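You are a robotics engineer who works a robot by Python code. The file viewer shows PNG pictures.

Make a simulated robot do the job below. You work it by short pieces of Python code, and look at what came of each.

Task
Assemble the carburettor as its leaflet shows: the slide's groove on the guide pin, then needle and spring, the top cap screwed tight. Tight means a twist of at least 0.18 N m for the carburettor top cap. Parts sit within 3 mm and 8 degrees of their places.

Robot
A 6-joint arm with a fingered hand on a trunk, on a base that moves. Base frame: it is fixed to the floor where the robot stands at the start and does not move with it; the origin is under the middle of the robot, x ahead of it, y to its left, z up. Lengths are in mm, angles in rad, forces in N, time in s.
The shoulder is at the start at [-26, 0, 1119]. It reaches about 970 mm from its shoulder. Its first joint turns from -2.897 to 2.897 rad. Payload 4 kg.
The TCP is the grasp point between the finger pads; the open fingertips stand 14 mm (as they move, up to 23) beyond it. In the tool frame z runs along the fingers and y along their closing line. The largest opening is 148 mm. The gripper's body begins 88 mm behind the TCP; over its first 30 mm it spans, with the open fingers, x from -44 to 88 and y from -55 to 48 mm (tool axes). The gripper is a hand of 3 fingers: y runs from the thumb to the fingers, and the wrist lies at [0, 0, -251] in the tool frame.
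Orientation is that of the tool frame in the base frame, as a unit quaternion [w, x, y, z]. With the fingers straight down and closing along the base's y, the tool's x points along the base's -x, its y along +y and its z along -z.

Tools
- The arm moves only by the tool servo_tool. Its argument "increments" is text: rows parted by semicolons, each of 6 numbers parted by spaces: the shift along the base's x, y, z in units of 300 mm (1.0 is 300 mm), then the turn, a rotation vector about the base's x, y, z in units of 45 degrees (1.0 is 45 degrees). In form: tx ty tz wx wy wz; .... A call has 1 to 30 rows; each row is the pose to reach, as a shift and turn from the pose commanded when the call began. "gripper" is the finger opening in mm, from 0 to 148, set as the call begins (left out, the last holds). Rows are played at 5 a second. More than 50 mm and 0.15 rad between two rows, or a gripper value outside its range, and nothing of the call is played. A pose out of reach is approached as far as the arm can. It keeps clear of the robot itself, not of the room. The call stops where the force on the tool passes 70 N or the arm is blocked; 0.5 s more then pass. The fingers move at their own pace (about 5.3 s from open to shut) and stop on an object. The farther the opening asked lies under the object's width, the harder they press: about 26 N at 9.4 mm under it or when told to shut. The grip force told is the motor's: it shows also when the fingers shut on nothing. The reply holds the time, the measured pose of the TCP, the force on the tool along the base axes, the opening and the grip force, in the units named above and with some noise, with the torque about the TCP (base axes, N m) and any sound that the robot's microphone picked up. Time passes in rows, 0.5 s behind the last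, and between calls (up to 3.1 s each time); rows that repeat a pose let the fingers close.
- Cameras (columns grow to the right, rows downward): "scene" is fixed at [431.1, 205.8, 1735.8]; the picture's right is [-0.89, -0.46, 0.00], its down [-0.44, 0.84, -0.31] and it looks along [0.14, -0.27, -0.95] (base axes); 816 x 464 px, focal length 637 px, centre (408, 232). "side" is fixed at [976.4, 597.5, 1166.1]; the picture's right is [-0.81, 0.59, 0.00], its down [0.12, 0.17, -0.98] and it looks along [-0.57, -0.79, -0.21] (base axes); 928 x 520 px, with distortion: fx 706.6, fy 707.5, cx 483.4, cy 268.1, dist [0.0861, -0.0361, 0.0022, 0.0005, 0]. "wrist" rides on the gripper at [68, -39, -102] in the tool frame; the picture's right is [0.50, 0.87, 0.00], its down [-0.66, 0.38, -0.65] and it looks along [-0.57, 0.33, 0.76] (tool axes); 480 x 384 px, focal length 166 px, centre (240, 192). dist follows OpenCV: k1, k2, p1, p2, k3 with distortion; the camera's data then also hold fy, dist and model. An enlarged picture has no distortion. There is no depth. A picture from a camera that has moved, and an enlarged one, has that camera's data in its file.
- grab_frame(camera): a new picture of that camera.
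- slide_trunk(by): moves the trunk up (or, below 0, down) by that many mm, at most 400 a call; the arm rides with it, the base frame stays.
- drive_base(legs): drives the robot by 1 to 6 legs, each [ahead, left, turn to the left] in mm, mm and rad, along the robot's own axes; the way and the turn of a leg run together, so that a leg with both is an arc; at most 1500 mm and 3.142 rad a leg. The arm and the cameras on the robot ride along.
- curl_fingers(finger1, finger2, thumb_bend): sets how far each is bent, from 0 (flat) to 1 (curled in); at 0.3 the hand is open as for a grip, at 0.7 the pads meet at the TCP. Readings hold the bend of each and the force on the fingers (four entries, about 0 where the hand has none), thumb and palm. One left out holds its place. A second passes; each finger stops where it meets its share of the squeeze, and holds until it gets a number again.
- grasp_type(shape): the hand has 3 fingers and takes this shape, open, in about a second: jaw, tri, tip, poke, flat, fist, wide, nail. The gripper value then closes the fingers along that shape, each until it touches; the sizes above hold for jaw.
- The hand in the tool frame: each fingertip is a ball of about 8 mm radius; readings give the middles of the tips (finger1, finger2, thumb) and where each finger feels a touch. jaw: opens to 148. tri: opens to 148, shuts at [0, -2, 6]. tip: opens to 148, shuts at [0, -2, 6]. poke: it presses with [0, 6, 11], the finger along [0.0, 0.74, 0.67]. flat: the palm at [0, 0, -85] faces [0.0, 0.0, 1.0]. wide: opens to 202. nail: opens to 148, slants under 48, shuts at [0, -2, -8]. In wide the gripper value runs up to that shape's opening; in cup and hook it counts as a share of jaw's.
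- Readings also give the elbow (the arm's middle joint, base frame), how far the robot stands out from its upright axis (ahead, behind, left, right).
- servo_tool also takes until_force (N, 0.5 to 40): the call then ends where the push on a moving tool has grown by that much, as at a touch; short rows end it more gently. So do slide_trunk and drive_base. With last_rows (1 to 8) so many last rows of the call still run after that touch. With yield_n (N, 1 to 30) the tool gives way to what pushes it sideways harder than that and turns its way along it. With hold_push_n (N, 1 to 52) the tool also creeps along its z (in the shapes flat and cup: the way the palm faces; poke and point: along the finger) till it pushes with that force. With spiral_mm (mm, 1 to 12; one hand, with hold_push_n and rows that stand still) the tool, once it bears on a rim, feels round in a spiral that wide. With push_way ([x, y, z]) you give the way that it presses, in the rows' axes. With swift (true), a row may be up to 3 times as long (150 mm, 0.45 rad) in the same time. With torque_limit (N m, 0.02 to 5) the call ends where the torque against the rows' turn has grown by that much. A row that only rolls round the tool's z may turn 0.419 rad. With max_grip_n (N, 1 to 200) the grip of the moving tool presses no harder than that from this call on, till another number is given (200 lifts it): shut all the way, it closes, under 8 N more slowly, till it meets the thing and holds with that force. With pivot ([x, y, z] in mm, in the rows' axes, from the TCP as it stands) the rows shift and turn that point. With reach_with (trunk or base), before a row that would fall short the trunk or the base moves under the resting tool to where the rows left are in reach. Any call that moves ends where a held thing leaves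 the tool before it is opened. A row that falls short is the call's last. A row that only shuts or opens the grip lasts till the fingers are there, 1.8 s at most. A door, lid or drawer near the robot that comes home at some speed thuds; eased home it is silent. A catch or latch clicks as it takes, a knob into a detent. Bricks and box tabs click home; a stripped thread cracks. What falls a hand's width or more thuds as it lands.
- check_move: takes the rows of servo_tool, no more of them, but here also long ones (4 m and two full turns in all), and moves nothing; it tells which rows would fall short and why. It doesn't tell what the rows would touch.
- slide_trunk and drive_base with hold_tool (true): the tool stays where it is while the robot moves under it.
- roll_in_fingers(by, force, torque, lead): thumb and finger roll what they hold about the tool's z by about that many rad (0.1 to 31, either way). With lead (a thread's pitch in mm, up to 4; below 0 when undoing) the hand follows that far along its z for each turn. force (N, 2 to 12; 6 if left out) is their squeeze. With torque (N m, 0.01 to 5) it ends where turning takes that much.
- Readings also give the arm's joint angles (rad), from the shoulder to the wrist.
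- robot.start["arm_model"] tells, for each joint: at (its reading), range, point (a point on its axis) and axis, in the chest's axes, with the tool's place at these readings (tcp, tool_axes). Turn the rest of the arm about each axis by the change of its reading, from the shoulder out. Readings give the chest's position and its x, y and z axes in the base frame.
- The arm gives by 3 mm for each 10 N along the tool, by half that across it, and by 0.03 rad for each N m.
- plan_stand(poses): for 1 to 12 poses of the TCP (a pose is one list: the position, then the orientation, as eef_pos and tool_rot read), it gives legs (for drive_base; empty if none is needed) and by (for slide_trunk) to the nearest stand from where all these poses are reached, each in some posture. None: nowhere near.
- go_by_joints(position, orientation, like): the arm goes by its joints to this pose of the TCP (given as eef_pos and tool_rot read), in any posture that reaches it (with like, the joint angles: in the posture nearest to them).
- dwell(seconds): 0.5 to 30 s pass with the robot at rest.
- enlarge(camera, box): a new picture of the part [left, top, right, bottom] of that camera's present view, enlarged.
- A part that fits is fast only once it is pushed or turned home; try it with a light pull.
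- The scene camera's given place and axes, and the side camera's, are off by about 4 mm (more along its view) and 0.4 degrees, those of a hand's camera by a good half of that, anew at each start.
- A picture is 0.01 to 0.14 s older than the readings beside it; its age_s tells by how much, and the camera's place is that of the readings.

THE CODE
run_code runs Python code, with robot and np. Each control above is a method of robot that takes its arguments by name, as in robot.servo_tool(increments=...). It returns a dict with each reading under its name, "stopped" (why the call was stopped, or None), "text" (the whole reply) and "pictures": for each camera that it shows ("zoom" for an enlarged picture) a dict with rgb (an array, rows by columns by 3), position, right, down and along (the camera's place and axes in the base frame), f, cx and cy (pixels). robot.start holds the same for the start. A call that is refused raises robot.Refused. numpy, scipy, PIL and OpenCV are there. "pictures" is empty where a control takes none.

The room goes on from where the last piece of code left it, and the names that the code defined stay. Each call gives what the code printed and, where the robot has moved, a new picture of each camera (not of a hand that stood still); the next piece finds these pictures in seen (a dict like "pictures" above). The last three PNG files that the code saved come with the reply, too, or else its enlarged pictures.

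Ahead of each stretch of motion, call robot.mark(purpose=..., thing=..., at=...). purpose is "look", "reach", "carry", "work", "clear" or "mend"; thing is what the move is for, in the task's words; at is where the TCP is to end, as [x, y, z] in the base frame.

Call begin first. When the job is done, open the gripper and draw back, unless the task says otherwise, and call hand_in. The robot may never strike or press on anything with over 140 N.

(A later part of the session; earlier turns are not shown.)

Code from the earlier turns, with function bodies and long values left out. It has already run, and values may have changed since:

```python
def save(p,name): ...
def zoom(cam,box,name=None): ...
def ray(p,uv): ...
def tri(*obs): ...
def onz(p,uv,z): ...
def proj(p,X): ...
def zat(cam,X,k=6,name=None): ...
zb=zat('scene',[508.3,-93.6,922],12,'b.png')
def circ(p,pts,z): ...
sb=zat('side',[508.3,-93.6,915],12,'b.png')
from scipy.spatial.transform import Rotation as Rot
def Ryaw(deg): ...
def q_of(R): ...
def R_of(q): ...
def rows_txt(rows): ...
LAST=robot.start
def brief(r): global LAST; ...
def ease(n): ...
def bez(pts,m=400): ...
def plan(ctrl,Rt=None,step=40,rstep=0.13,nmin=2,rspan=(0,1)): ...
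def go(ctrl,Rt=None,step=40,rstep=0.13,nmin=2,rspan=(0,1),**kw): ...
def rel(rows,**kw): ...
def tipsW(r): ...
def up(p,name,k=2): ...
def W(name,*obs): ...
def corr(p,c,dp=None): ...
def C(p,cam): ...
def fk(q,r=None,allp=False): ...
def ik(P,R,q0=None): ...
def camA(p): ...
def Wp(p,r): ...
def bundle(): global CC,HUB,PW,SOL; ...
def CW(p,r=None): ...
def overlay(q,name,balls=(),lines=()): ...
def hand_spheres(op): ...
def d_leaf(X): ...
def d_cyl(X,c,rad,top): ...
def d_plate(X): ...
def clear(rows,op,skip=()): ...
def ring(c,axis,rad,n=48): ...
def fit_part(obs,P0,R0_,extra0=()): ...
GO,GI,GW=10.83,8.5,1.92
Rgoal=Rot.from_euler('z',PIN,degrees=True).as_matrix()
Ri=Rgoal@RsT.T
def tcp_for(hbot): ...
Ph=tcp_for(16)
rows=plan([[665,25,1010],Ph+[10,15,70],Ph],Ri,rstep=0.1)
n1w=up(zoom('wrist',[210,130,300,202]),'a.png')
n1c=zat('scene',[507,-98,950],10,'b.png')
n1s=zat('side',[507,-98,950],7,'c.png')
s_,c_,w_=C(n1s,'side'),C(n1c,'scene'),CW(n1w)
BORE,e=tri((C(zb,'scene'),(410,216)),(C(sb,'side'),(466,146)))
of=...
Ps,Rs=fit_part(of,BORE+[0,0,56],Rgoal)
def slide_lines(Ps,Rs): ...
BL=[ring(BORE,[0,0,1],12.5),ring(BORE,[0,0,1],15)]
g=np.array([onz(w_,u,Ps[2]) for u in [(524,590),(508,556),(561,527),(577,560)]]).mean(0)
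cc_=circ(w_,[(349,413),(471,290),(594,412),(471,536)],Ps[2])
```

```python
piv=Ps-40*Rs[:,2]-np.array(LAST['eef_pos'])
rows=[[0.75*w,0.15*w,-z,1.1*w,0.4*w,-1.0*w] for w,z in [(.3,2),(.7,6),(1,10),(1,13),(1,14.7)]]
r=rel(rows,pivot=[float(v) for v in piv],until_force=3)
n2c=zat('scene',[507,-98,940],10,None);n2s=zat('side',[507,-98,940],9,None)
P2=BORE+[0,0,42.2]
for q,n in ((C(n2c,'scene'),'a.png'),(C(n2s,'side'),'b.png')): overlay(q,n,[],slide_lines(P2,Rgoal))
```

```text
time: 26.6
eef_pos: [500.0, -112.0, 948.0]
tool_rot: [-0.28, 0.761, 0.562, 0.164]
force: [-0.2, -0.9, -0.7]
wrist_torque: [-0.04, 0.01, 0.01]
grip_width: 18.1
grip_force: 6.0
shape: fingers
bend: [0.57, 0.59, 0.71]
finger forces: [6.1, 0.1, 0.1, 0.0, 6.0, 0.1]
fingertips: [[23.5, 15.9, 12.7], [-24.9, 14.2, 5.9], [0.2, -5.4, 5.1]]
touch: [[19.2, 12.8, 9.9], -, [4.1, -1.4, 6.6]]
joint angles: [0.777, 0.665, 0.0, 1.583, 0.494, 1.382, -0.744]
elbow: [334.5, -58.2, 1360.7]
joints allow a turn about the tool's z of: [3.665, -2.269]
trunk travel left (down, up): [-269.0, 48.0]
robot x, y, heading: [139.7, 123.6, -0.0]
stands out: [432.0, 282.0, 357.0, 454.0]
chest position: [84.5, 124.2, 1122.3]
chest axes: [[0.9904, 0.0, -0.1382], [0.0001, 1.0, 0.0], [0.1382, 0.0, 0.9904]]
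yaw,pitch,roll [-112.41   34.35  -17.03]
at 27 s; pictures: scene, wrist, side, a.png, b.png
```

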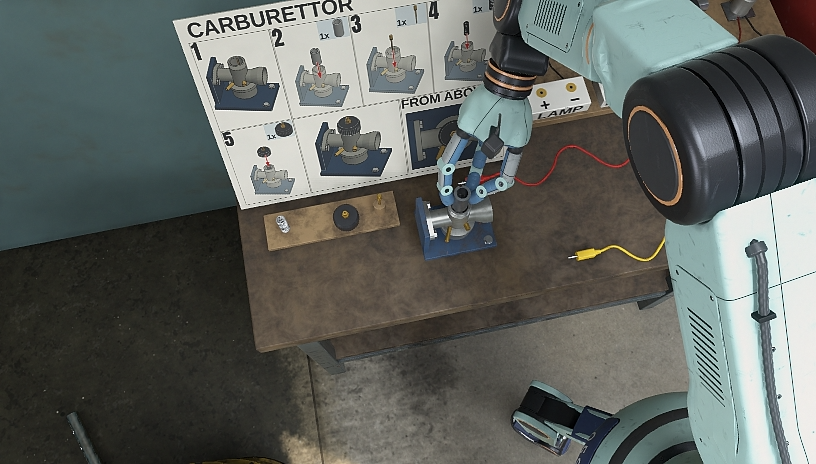

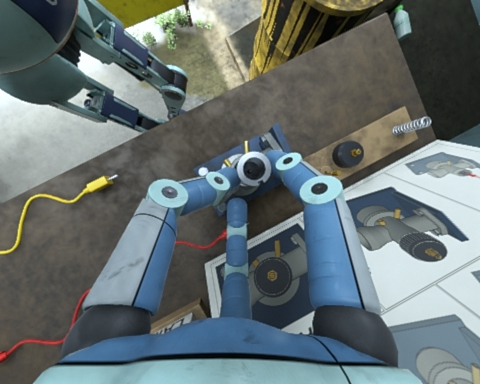

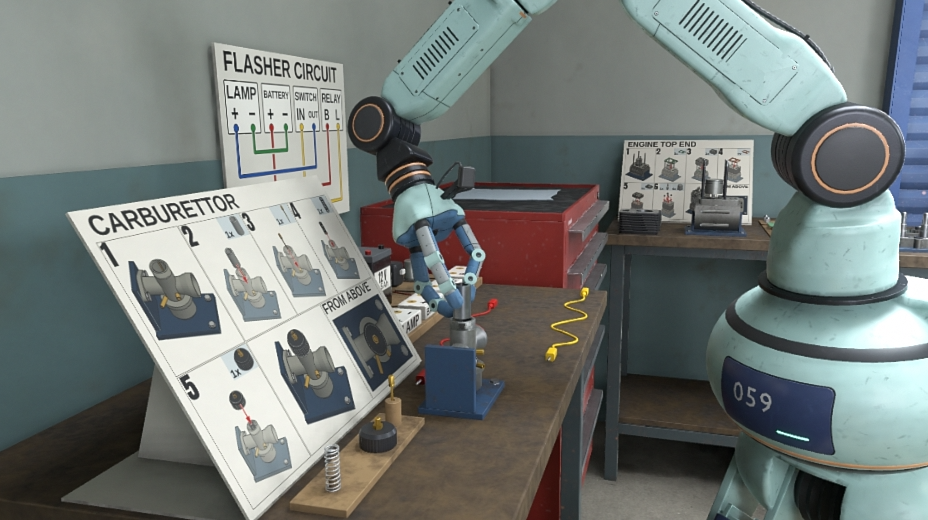

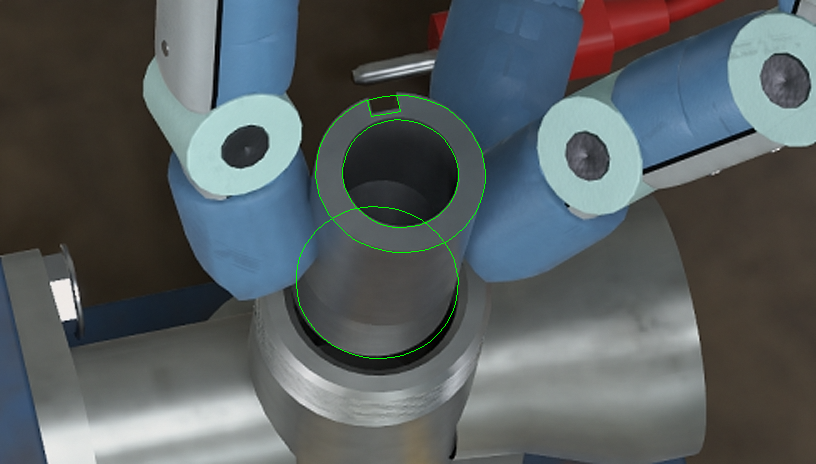

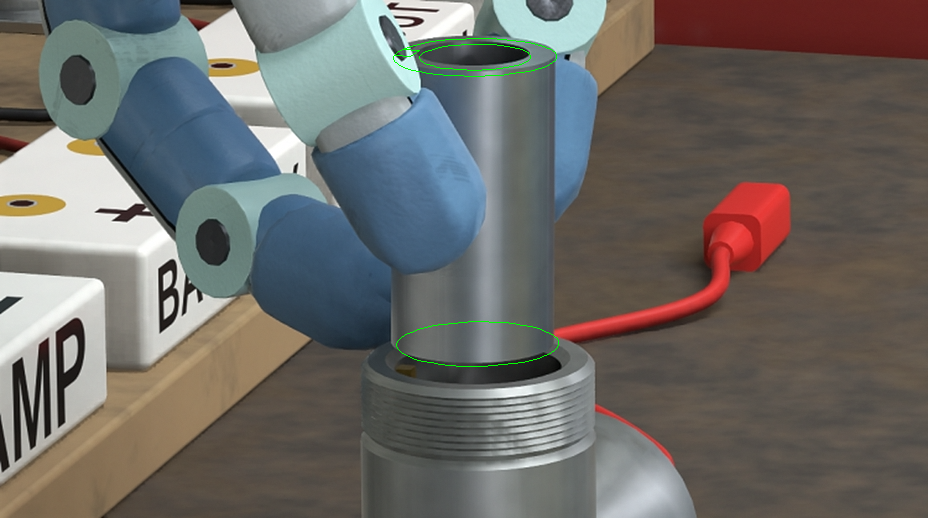

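```python
r=rel([[-0.35,0.25,-z] for z in (1.5,3.5,5.5,7.5,9.5,11.5,13.5)],until_force=3)
n3c=zat('scene',[507,-98,935],10,None);n3s=zat('side',[507,-98,935],9,None)
P2=BORE+[0,0,29.2]
for q,n in ((C(n3c,'scene'),'a.png'),(C(n3s,'side'),'b.png')): overlay(q,n,[],slide_lines(P2,Rgoal))
```

```text
time: 28.3
eef_pos: [497.8, -111.7, 934.9]
tool_rot: [-0.28, 0.761, 0.562, 0.164]
force: [-0.2, 0.2, -0.4]
wrist_torque: [-0.05, 0.04, 0.03]
grip_width: 18.1
grip_force: 5.9
shape: fingers
bend: [0.57, 0.59, 0.71]
finger forces: [6.2, 0.0, 0.0, 0.1, 6.1, 0.0]
fingertips: [[23.5, 15.9, 12.7], [-24.9, 14.2, 5.9], [0.2, -5.4, 5.1]]
touch: [[19.6, 12.1, 10.3], -, [3.5, -1.5, 7.2]]
joint angles: [0.775, 0.688, 0.0, 1.588, 0.497, 1.358, -0.754]
elbow: [339.1, -61.7, 1356.3]
joints allow a turn about the tool's z of: [3.665, -2.269]
trunk travel left (down, up): [-269.0, 48.0]
robot x, y, heading: [139.7, 123.6, -0.0]
stands out: [432.0, 282.0, 357.0, 454.0]
chest position: [84.6, 124.2, 1122.3]
chest axes: [[0.9904, 0.0, -0.1383], [0.0, 1.0, 0.0001], [0.1383, -0.0001, 0.9904]]
yaw,pitch,roll [-112.41   34.35  -17.03]
at 28 s; pictures: scene, wrist, side, a.png, b.png
```

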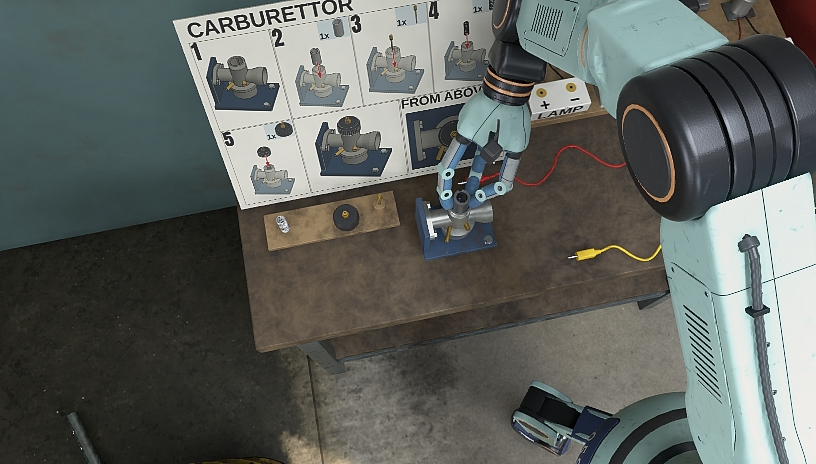

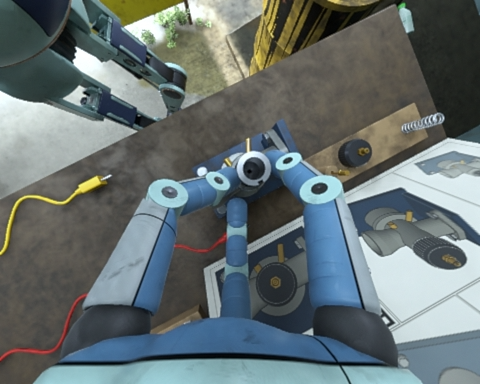

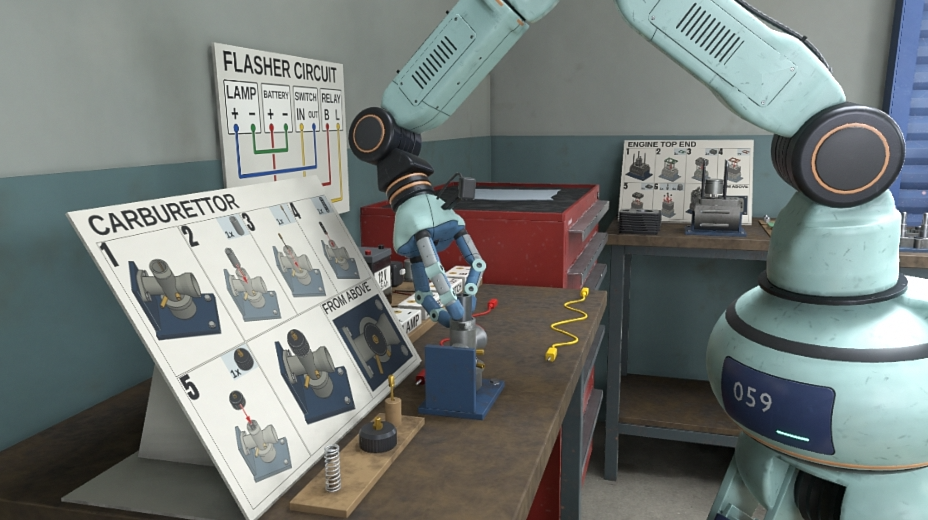

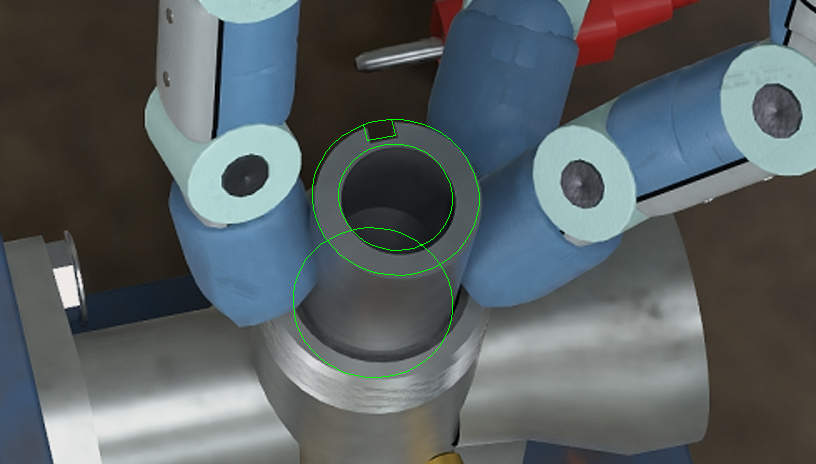

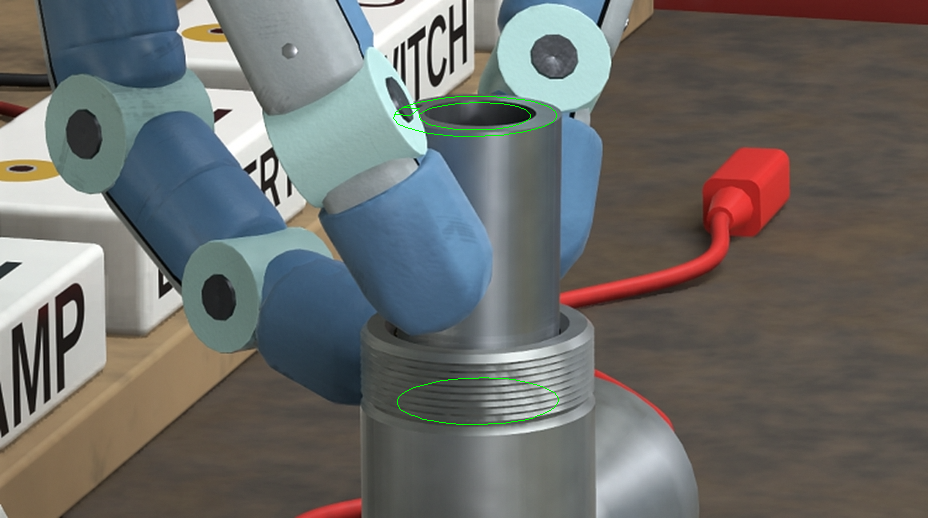

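```python
robot.mark(purpose='clear',thing='slide',at=[float(v) for v in LAST['eef_pos']])
r=robot.curl_fingers(finger1=0.54,thumb_bend=0.56);brief(r)
n4w=up(zoom('wrist',[205,135,295,207]),'a.png')
n4c=zat('scene',[507,-98,925],12,'b.png');n4s=zat('side',[507,-98,930],9,'c.png')
```

```text
time: 29.6
eef_pos: [497.8, -111.7, 935.3]
tool_rot: [-0.28, 0.76, 0.563, 0.164]
force: [-0.8, -0.6, -0.1]
mean force: [0.14, 0.01, -0.09]
wrist_torque: [0.02, 0.0, -0.01]
grip_width: 39.5
grip_force: 0.0
shape: fingers
bend: [0.52, 0.59, 0.61]
finger forces: [0.0, 0.0, 0.0, 0.1, 0.1, 0.0]
fingertips: [[34.5, 20.0, 9.1], [-24.9, 14.2, 5.9], [-0.3, -23.2, 4.7]]
joint angles: [0.775, 0.686, 0.0, 1.588, 0.497, 1.358, -0.754]
elbow: [338.3, -61.1, 1355.6]
trunk travel left (down, up): [-269.0, 48.0]
robot x, y, heading: [139.7, 123.6, -0.0]
stands out: [432.0, 282.0, 357.0, 454.0]
chest position: [84.5, 124.2, 1122.3]
chest axes: [[0.9904, -0.0001, -0.1382], [0.0001, 1.0, 0.0], [0.1382, 0.0, 0.9904]]
yaw,pitch,roll [-112.22   34.38  -16.98]
at 30 s; pictures: scene, wrist, side, a.png, b.png, c.png
```

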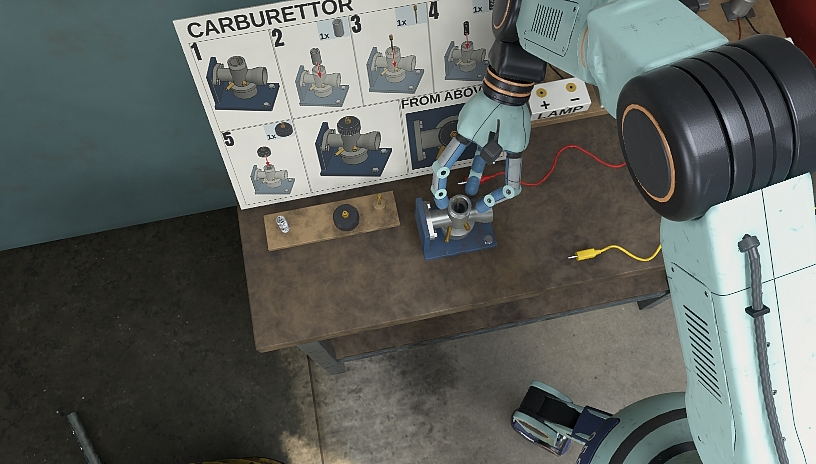

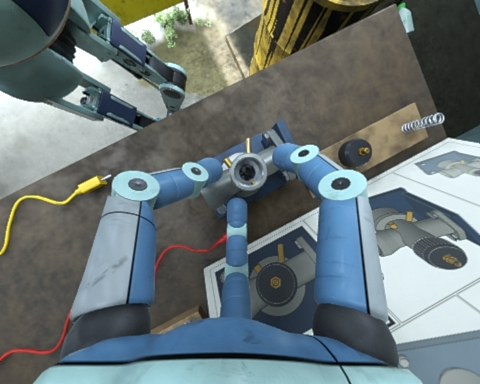

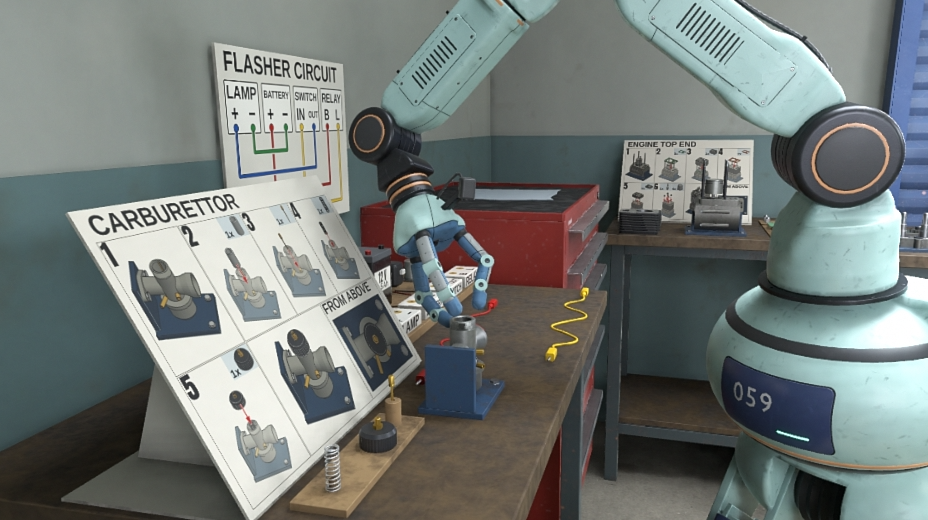

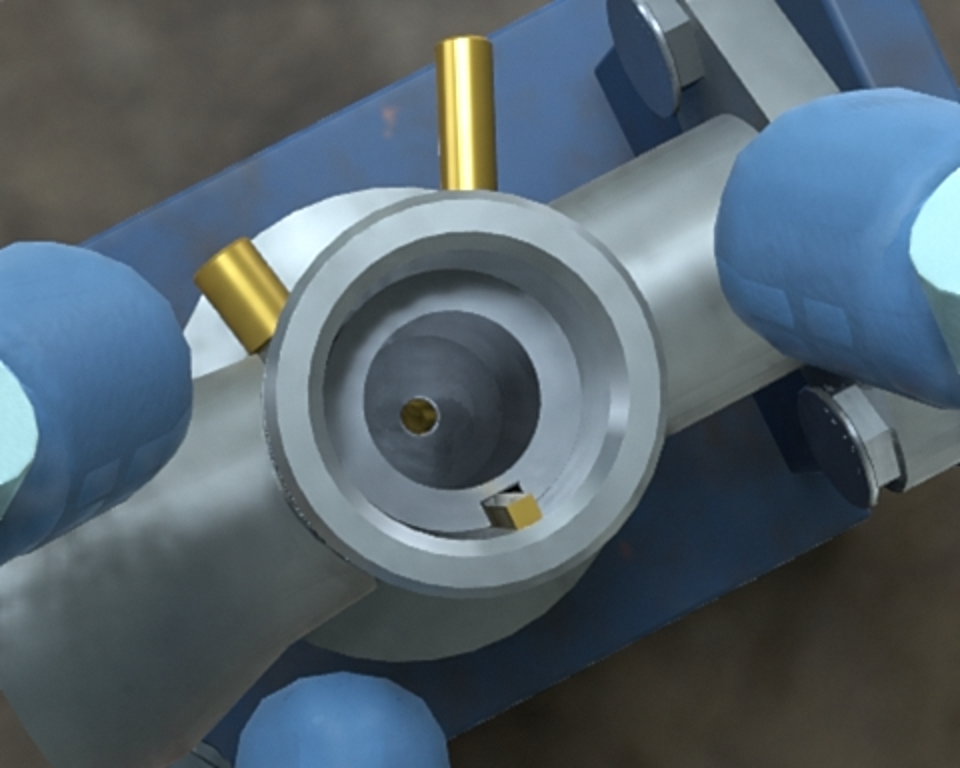

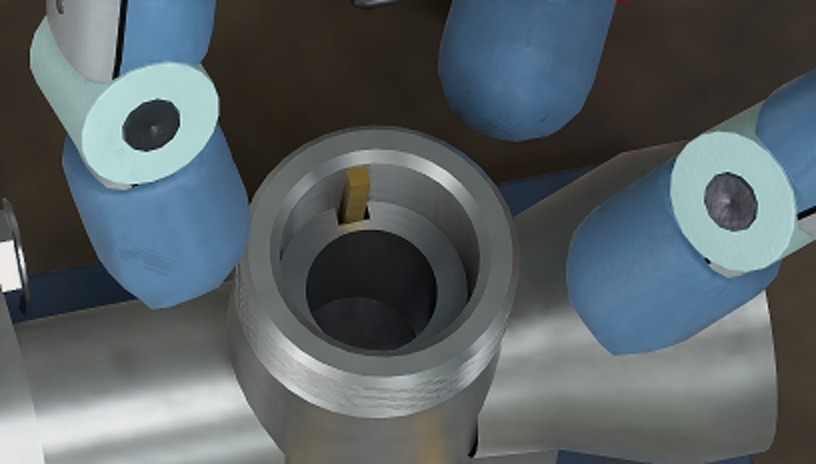

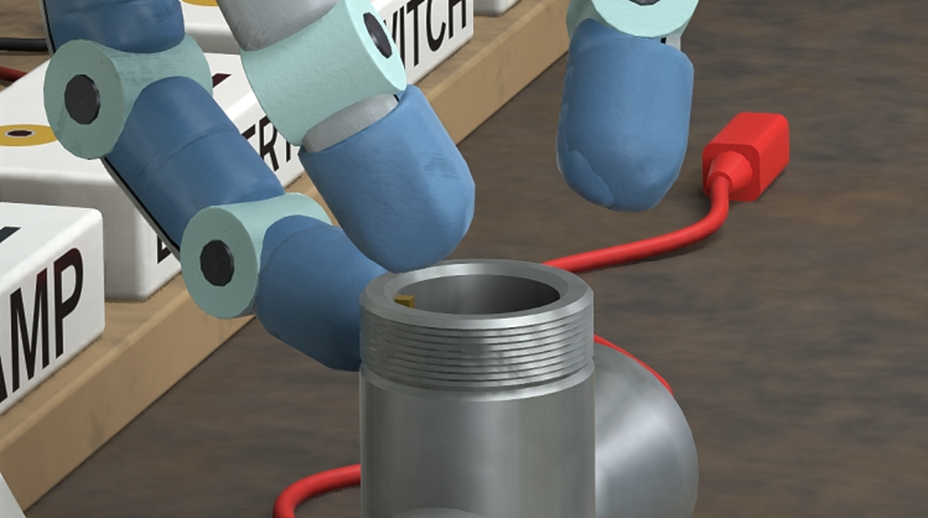

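```python
def depth_for(q,uv,rad,c=BORE):
    zs_=np.arange(840,925,0.1);d=np.array([np.linalg.norm(onz(q,uv,z)[:2]-c[:2])-rad for z in zs_]);i=np.where(np.diff(np.sign(d)))[0];return zs_[i]-c[2]
print('floor',depth_for(C(zb,'scene'),(388,279),11.3),'slide top',depth_for(C(n4c,'scene'),(372,230),7.5),depth_for(C(n4c,'scene'),(385,200),11),'cavity edge',depth_for(C(n4c,'scene'),(358,297),7.5))
NG=np.array([619.9,-70.6,886.0])
Rn=Ryaw(-45);p0=np.array(LAST['eef_pos'])
ctrl=[p0+[0,0,70],NG+[0,0,110],NG+[0,0,28]]
rows=plan(ctrl,Rn,rstep=0.12,rspan=(0.1,0.95));clear(rows,40)
```

```text
floor [-51.53] slide top [-12.63] [-11.83] cavity edge [-34.93]
20 rows {'table': (78.0, 'f0', 19), 'leaflet': (45.6, 'f1', 19), 'spring': (117.5, 'f1', 19), 'needle': (20.9, 'f2', 19), 'cap': (52.6, 'f1', 19), 'plate': (16.5, 'f2', 19), 'tower': (5.6, 'f1', 2)}
q end [ 0.38  0.57  0.    1.65  0.07  0.79 -1.21] max dq [0.04 0.02 0.   0.03 0.04 0.07 0.04] min j6 0.7919127247178723
every row is in reach
fingertips at the last pose, as now bent (base frame): [[611.0, -32.0, 905.0], [649.0, -78.0, 909.0], [605.0, -86.0, 910.0]]
at 30 s; pictures: scene, wrist, side
```

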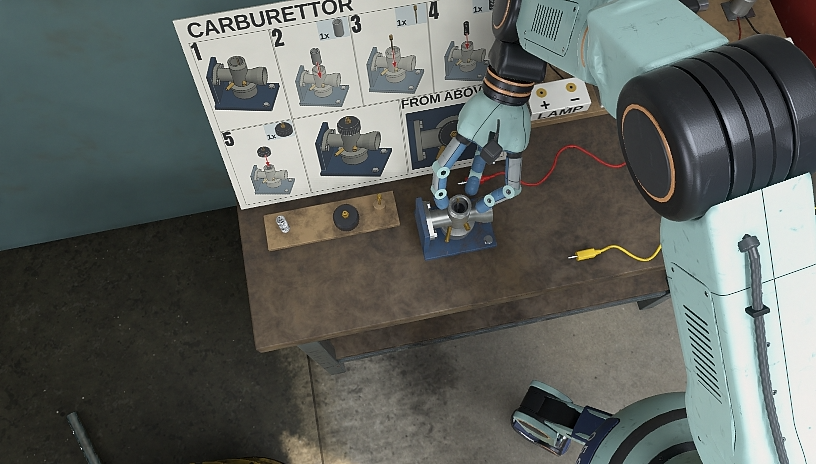

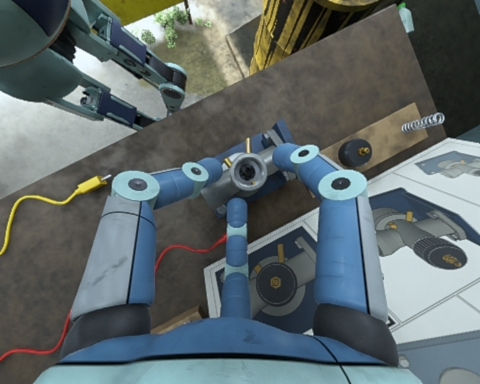

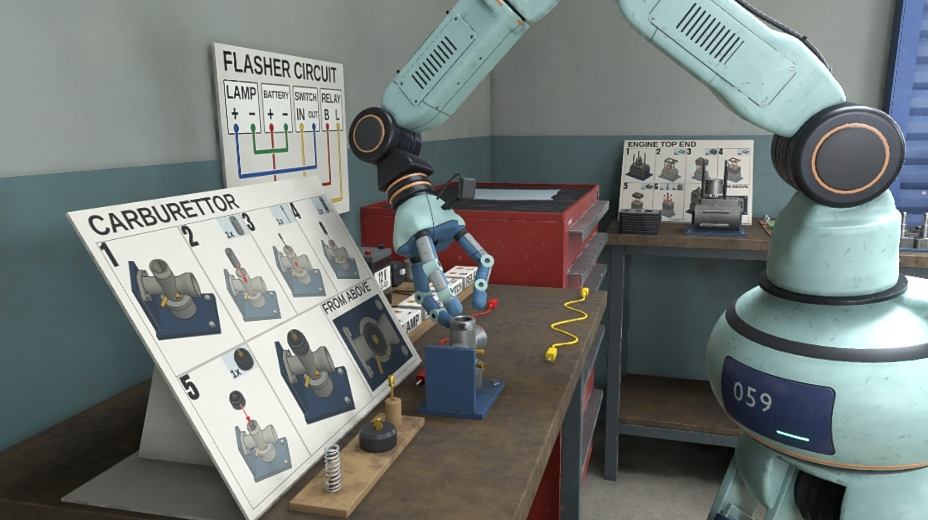

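```python
robot.mark(purpose='reach',thing='needle',at=[float(v) for v in NG])
Rn=Ryaw(-40)
r=go([p0+[-4,-12,70],NG+[0,0,115],NG+[0,0,26]],Rn,rstep=0.12,rspan=(0.1,0.95),gripper=40,max_grip_n=5)
q1w=up(zoom('wrist',[190,125,290,205]),None);q1s=zat('side',[620,-71,895],7,None)
NL=[ring(PW['holder'],[0,0,1],2),ring(PW['needle'],[0,0,1],3),[LAST['eef_pos'],np.array(LAST['eef_pos'])+R_of(LAST['tool_rot'])[:,2]*55]]
overlay(CW(q1w),'a.png',[(t,8) for t in tipsW(LAST)],NL);overlay(C(q1s,'side'),'b.png',[(t,8) for t in tipsW(LAST)],NL)
```

```text
time: 34.0
eef_pos: [621.1, -70.1, 911.8]
tool_rot: [0.0, 0.343, 0.939, 0.0]
force: [-0.2, 0.3, 0.0]
wrist_torque: [-0.04, -0.03, -0.03]
grip_width: 39.1
grip_force: 0.0
shape: jaw
bend: [0.59, 0.59, 0.59]
finger forces: [0.0, 0.1, 0.0, 0.1, 0.1, 0.0]
fingertips: [[24.7, 14.5, 5.4], [-24.9, 14.2, 5.9], [-0.3, -27.6, 5.9]]
joint angles: [0.372, 0.576, 0.0, 1.646, 0.07, 0.791, -1.288]
elbow: [373.4, 37.3, 1382.3]
joints allow a turn about the tool's z of: [4.189, -1.571]
trunk travel left (down, up): [-269.0, 48.0]
robot x, y, heading: [139.7, 123.6, -0.0]
stands out: [551.0, 282.0, 357.0, 260.0]
chest position: [84.5, 124.2, 1122.3]
chest axes: [[0.9904, -0.0001, -0.1382], [0.0001, 1.0, 0.0], [0.1382, 0.0, 0.9904]]
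yaw,pitch,roll [-40.13   0.     0.  ]
at 34 s; pictures: scene, wrist, side, a.png, b.png
```

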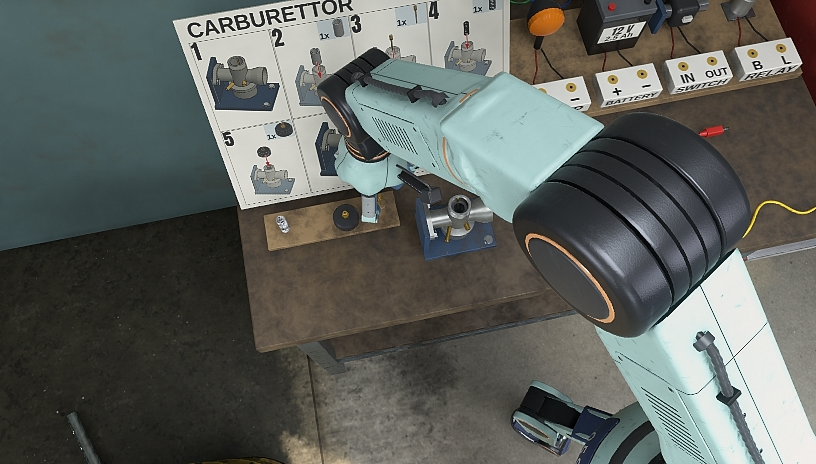

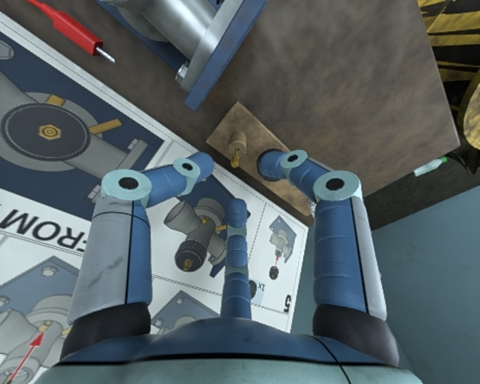

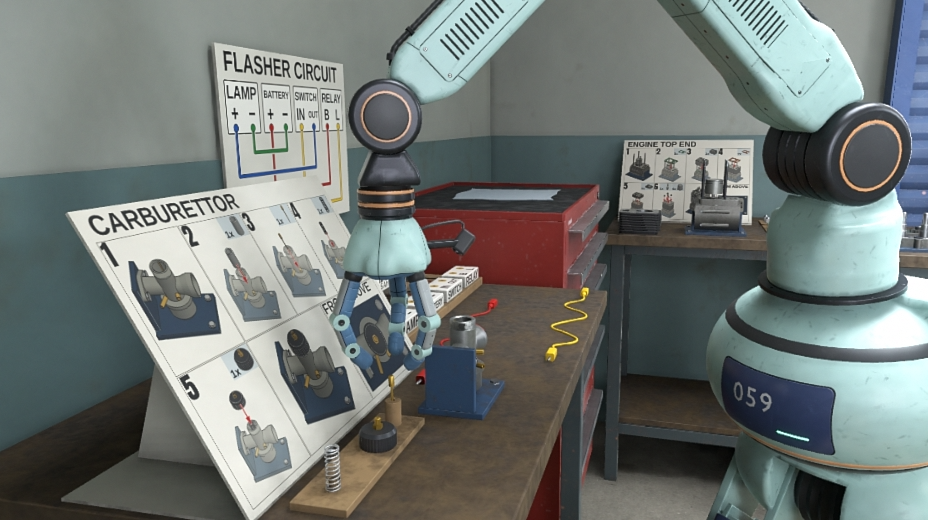

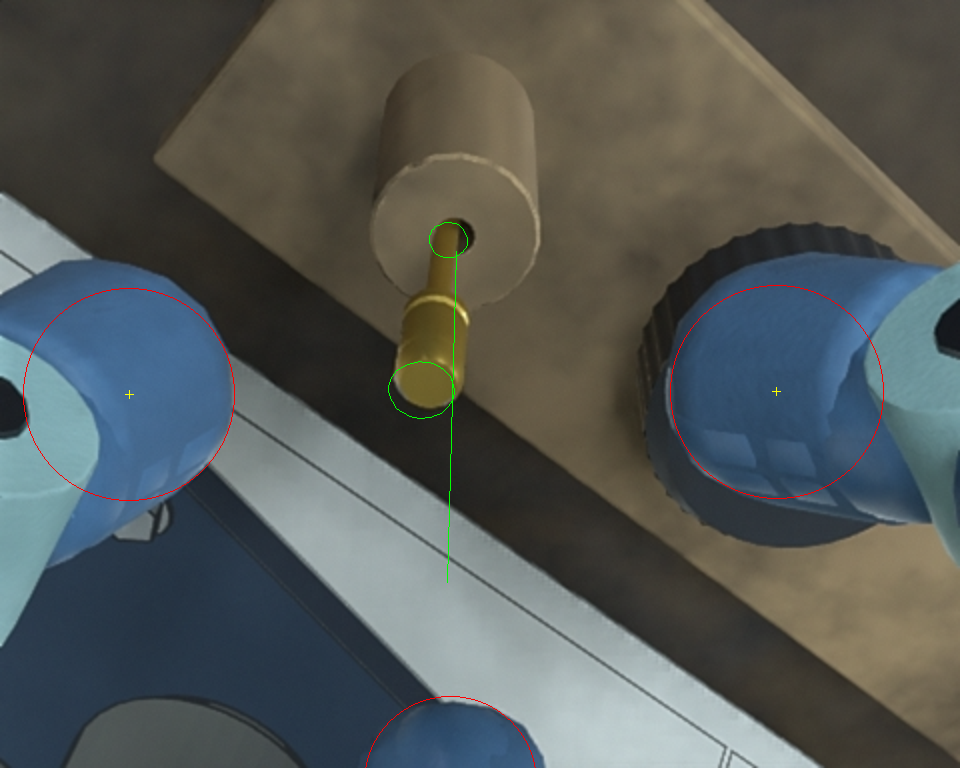

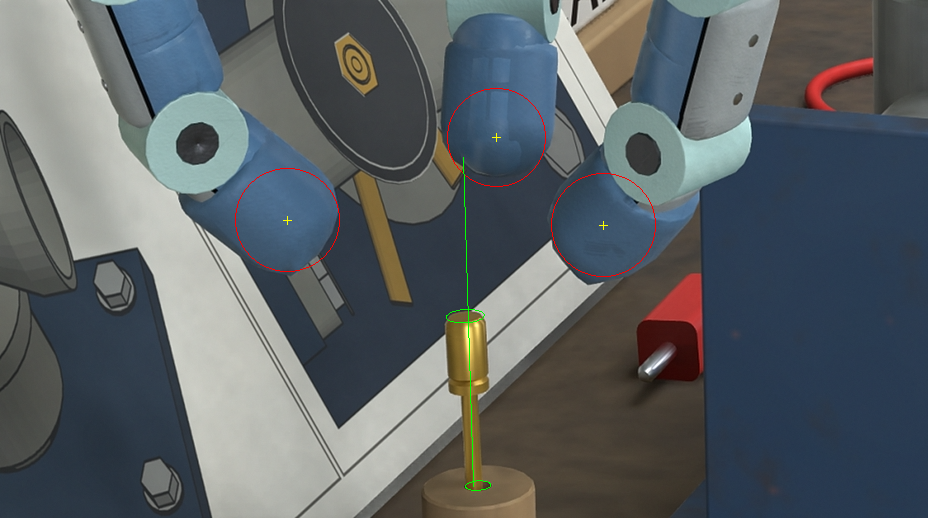

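```python
r=rel([[-1*w,0.1*w,-z] for w,z in [(.3,3),(.7,8),(1,13),(1,18),(1,22),(1,25),(1,26.5)]],until_force=2)
if not r['stopped']:
    r=rel([[0,0,0]],gripper=0,max_grip_n=5)
q2w=up(zoom('wrist',[200,135,280,199]),'a.png');q2s=zat('side',[620,-71,875],8,'b.png');q2c=zat('scene',[620,-71,875],10,'c.png')
```

```text
time: 35.8
eef_pos: [620.9, -69.4, 885.7]
tool_rot: [0.0, 0.343, 0.939, 0.0]
force: [-0.5, -0.4, -0.1]
wrist_torque: [0.03, 0.01, 0.0]
grip_width: 39.1
grip_force: 0.1
shape: jaw
bend: [0.59, 0.59, 0.59]
finger forces: [0.0, 0.1, 0.1, 0.0, 0.0, 0.1]
fingertips: [[24.7, 14.5, 5.4], [-24.9, 14.2, 5.9], [-0.3, -27.6, 5.9]]
joint angles: [0.37, 0.618, 0.0, 1.658, 0.073, 0.737, -1.292]
elbow: [379.4, 35.9, 1365.8]
joints allow a turn about the tool's z of: [4.189, -1.571]
trunk travel left (down, up): [-269.0, 48.0]
robot x, y, heading: [139.7, 123.6, -0.0]
stands out: [549.0, 282.0, 357.0, 260.0]
chest position: [84.5, 124.2, 1122.3]
chest axes: [[0.9904, -0.0001, -0.1382], [0.0001, 1.0, 0.0], [0.1382, 0.0, 0.9904]]
yaw,pitch,roll [-40.13   0.     0.  ]
time: 37.5
eef_pos: [621.0, -69.5, 885.8]
tool_rot: [0.0, 0.343, 0.939, 0.0]
force: [0.4, 0.4, -0.9]
mean force: [-0.29, 0.04, -0.14]
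wrist_torque: [0.0, 0.02, -0.02]
grip_width: 0.3
grip_force: 5.0
shape: jaw
bend: [0.7, 0.69, 0.7]
finger forces: [4.9, 4.8, 0.0, 0.0, 5.0, 0.1]
fingertips: [[6.5, 4.0, 5.5], [-9.0, 5.2, 6.3], [0.1, -7.3, 5.3]]
touch: [[1.2, 1.7, 5.0], [-3.5, 2.6, 5.9], [-1.2, -2.0, 5.9]]
joint angles: [0.37, 0.618, 0.0, 1.658, 0.073, 0.737, -1.292]
elbow: [382.5, 34.3, 1370.5]
joints allow a turn about the tool's z of: [4.189, -1.571]
trunk travel left (down, up): [-269.0, 48.0]
robot x, y, heading: [139.7, 123.6, -0.0]
stands out: [539.0, 282.0, 357.0, 260.0]
chest position: [84.5, 124.2, 1122.3]
chest axes: [[0.9904, -0.0001, -0.1382], [0.0001, 1.0, 0.0], [0.1382, 0.0, 0.9904]]
yaw,pitch,roll [-40.13   0.     0.  ]
at 38 s; pictures: scene, wrist, side, a.png, b.png, c.png
```

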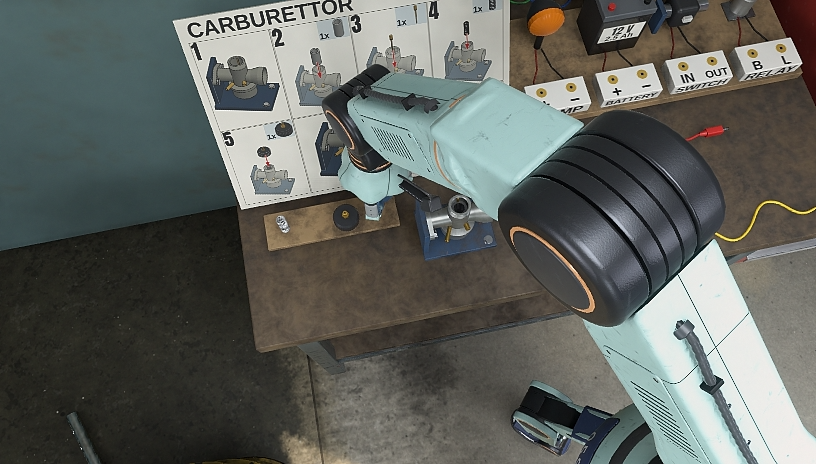

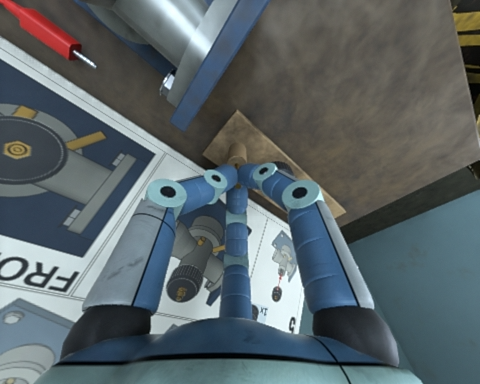

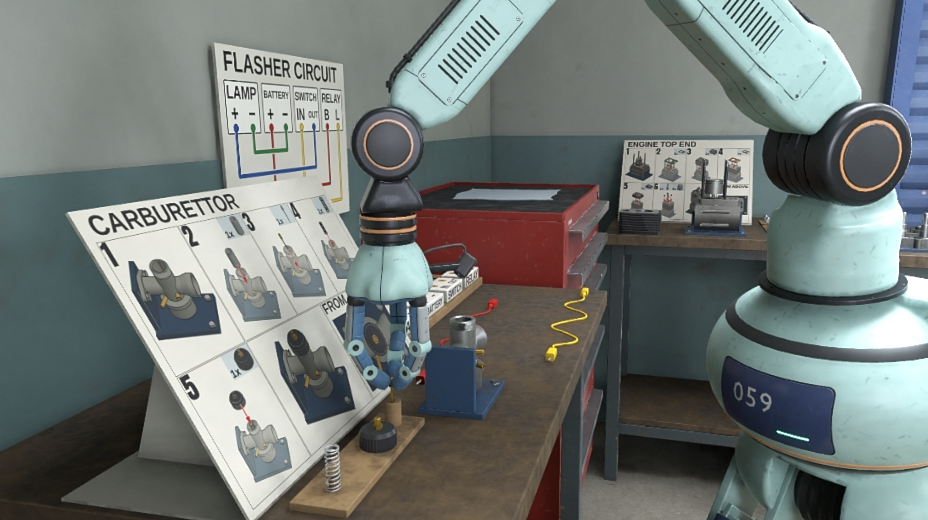

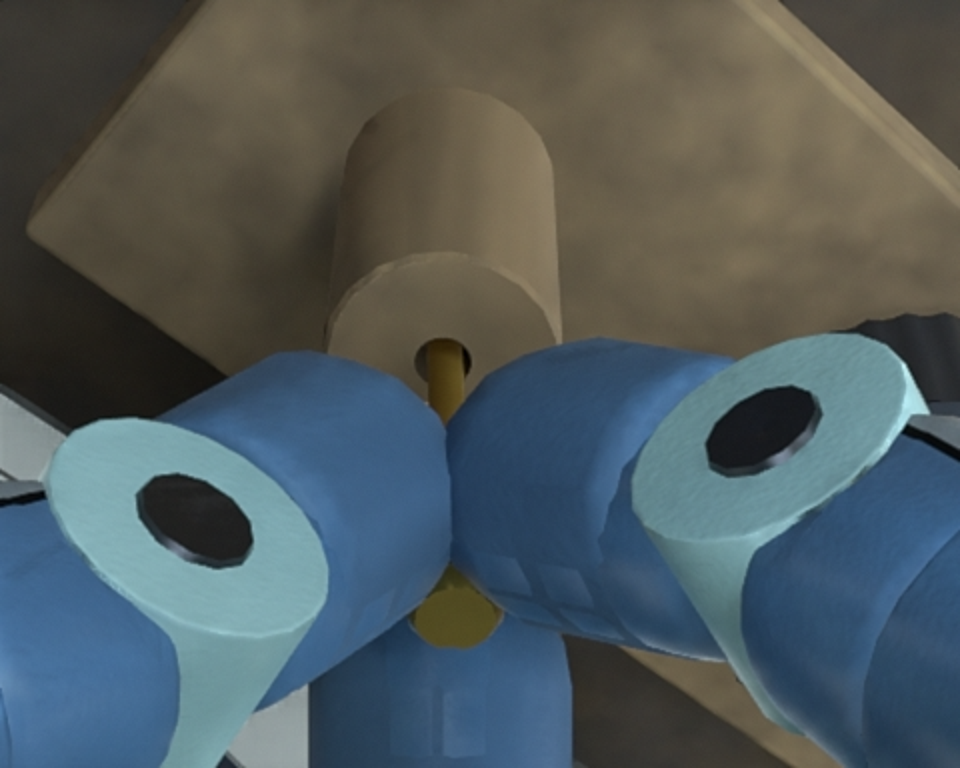

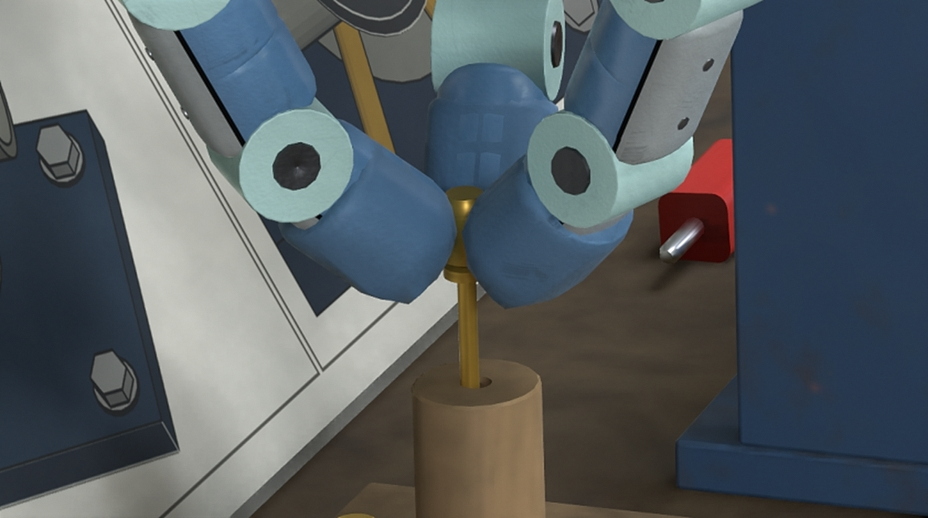

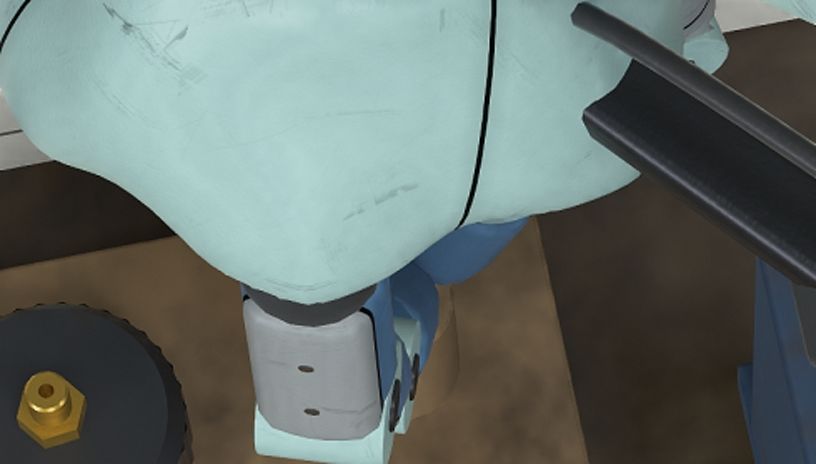

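```python
def lift_and_carry(zs_,ctrl,rv,n=12,**kw):
    p0=np.array(LAST['eef_pos']);rows=[[0,0,z/300,0,0,0] for z in zs_]
    Cv=bez([p0+[0,0,zs_[-1]]]+list(ctrl));s=np.r_[0,np.cumsum(np.linalg.norm(np.diff(Cv,axis=0),axis=1))]
    v0=(zs_[-1]-zs_[-2])*n/s[-1]
    for t in np.arange(1,n+1)/n:
        w=3*t*t-2*t**3;u=w+v0*(t**3-2*t*t+t)
        p=np.array([np.interp(u*s[-1],s,Cv[:,k]) for k in range(3)])
        rows.append([*((p-p0)/300),*(np.array(rv)*w/45)])
    r=robot.servo_tool(increments=rows_txt(rows),**kw);brief(r);return r
robot.mark(purpose='carry',thing='needle',at=[507,-97.7,942])
r=lift_and_carry([3,9,17,27,39],[[621,-69.5,990],[570,-82,1012],[507,-97.2,993]],[0,0,-24],n=10)
q3w=up(zoom('wrist',[200,95,280,159]),'a.png');q3s=zat('side',[507,-98,957],7,'b.png');q3c=zat('scene',[507,-98,950],10,'c.png')
```

```text
time: 41.0
eef_pos: [505.7, -97.5, 993.4]
tool_rot: [-0.001, 0.53, 0.848, -0.001]
force: [0.1, 0.6, 1.1]
wrist_torque: [-0.05, -0.02, 0.0]
grip_width: 0.2
grip_force: 5.4
shape: jaw
bend: [0.69, 0.68, 0.7]
finger forces: [5.0, 5.2, 0.0, 0.0, 4.4, 0.0]
fingertips: [[7.2, 4.7, 6.0], [-9.0, 5.2, 6.3], [0.1, -7.3, 5.3]]
touch: [[2.7, 3.5, 6.0], [-4.4, 3.0, 6.0], [-1.0, -0.9, 6.1]]
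joint angles: [0.536, 0.258, 0.0, 1.946, 0.096, 0.82, -1.052]
elbow: [269.0, 57.2, 1453.1]
joints allow a turn about the tool's z of: [4.014, -1.92]
trunk travel left (down, up): [-269.0, 48.0]
robot x, y, heading: [139.7, 123.6, -0.0]
stands out: [427.0, 282.0, 357.0, 279.0]
chest position: [84.5, 124.3, 1122.3]
chest axes: [[0.9904, -0.0001, -0.1382], [0.0, 1.0, 0.0], [0.1382, 0.0, 0.9904]]
yaw,pitch,roll [-64.01   0.04  -0.16]
at 41 s; pictures: scene, wrist, side, a.png, b.png, c.png
```

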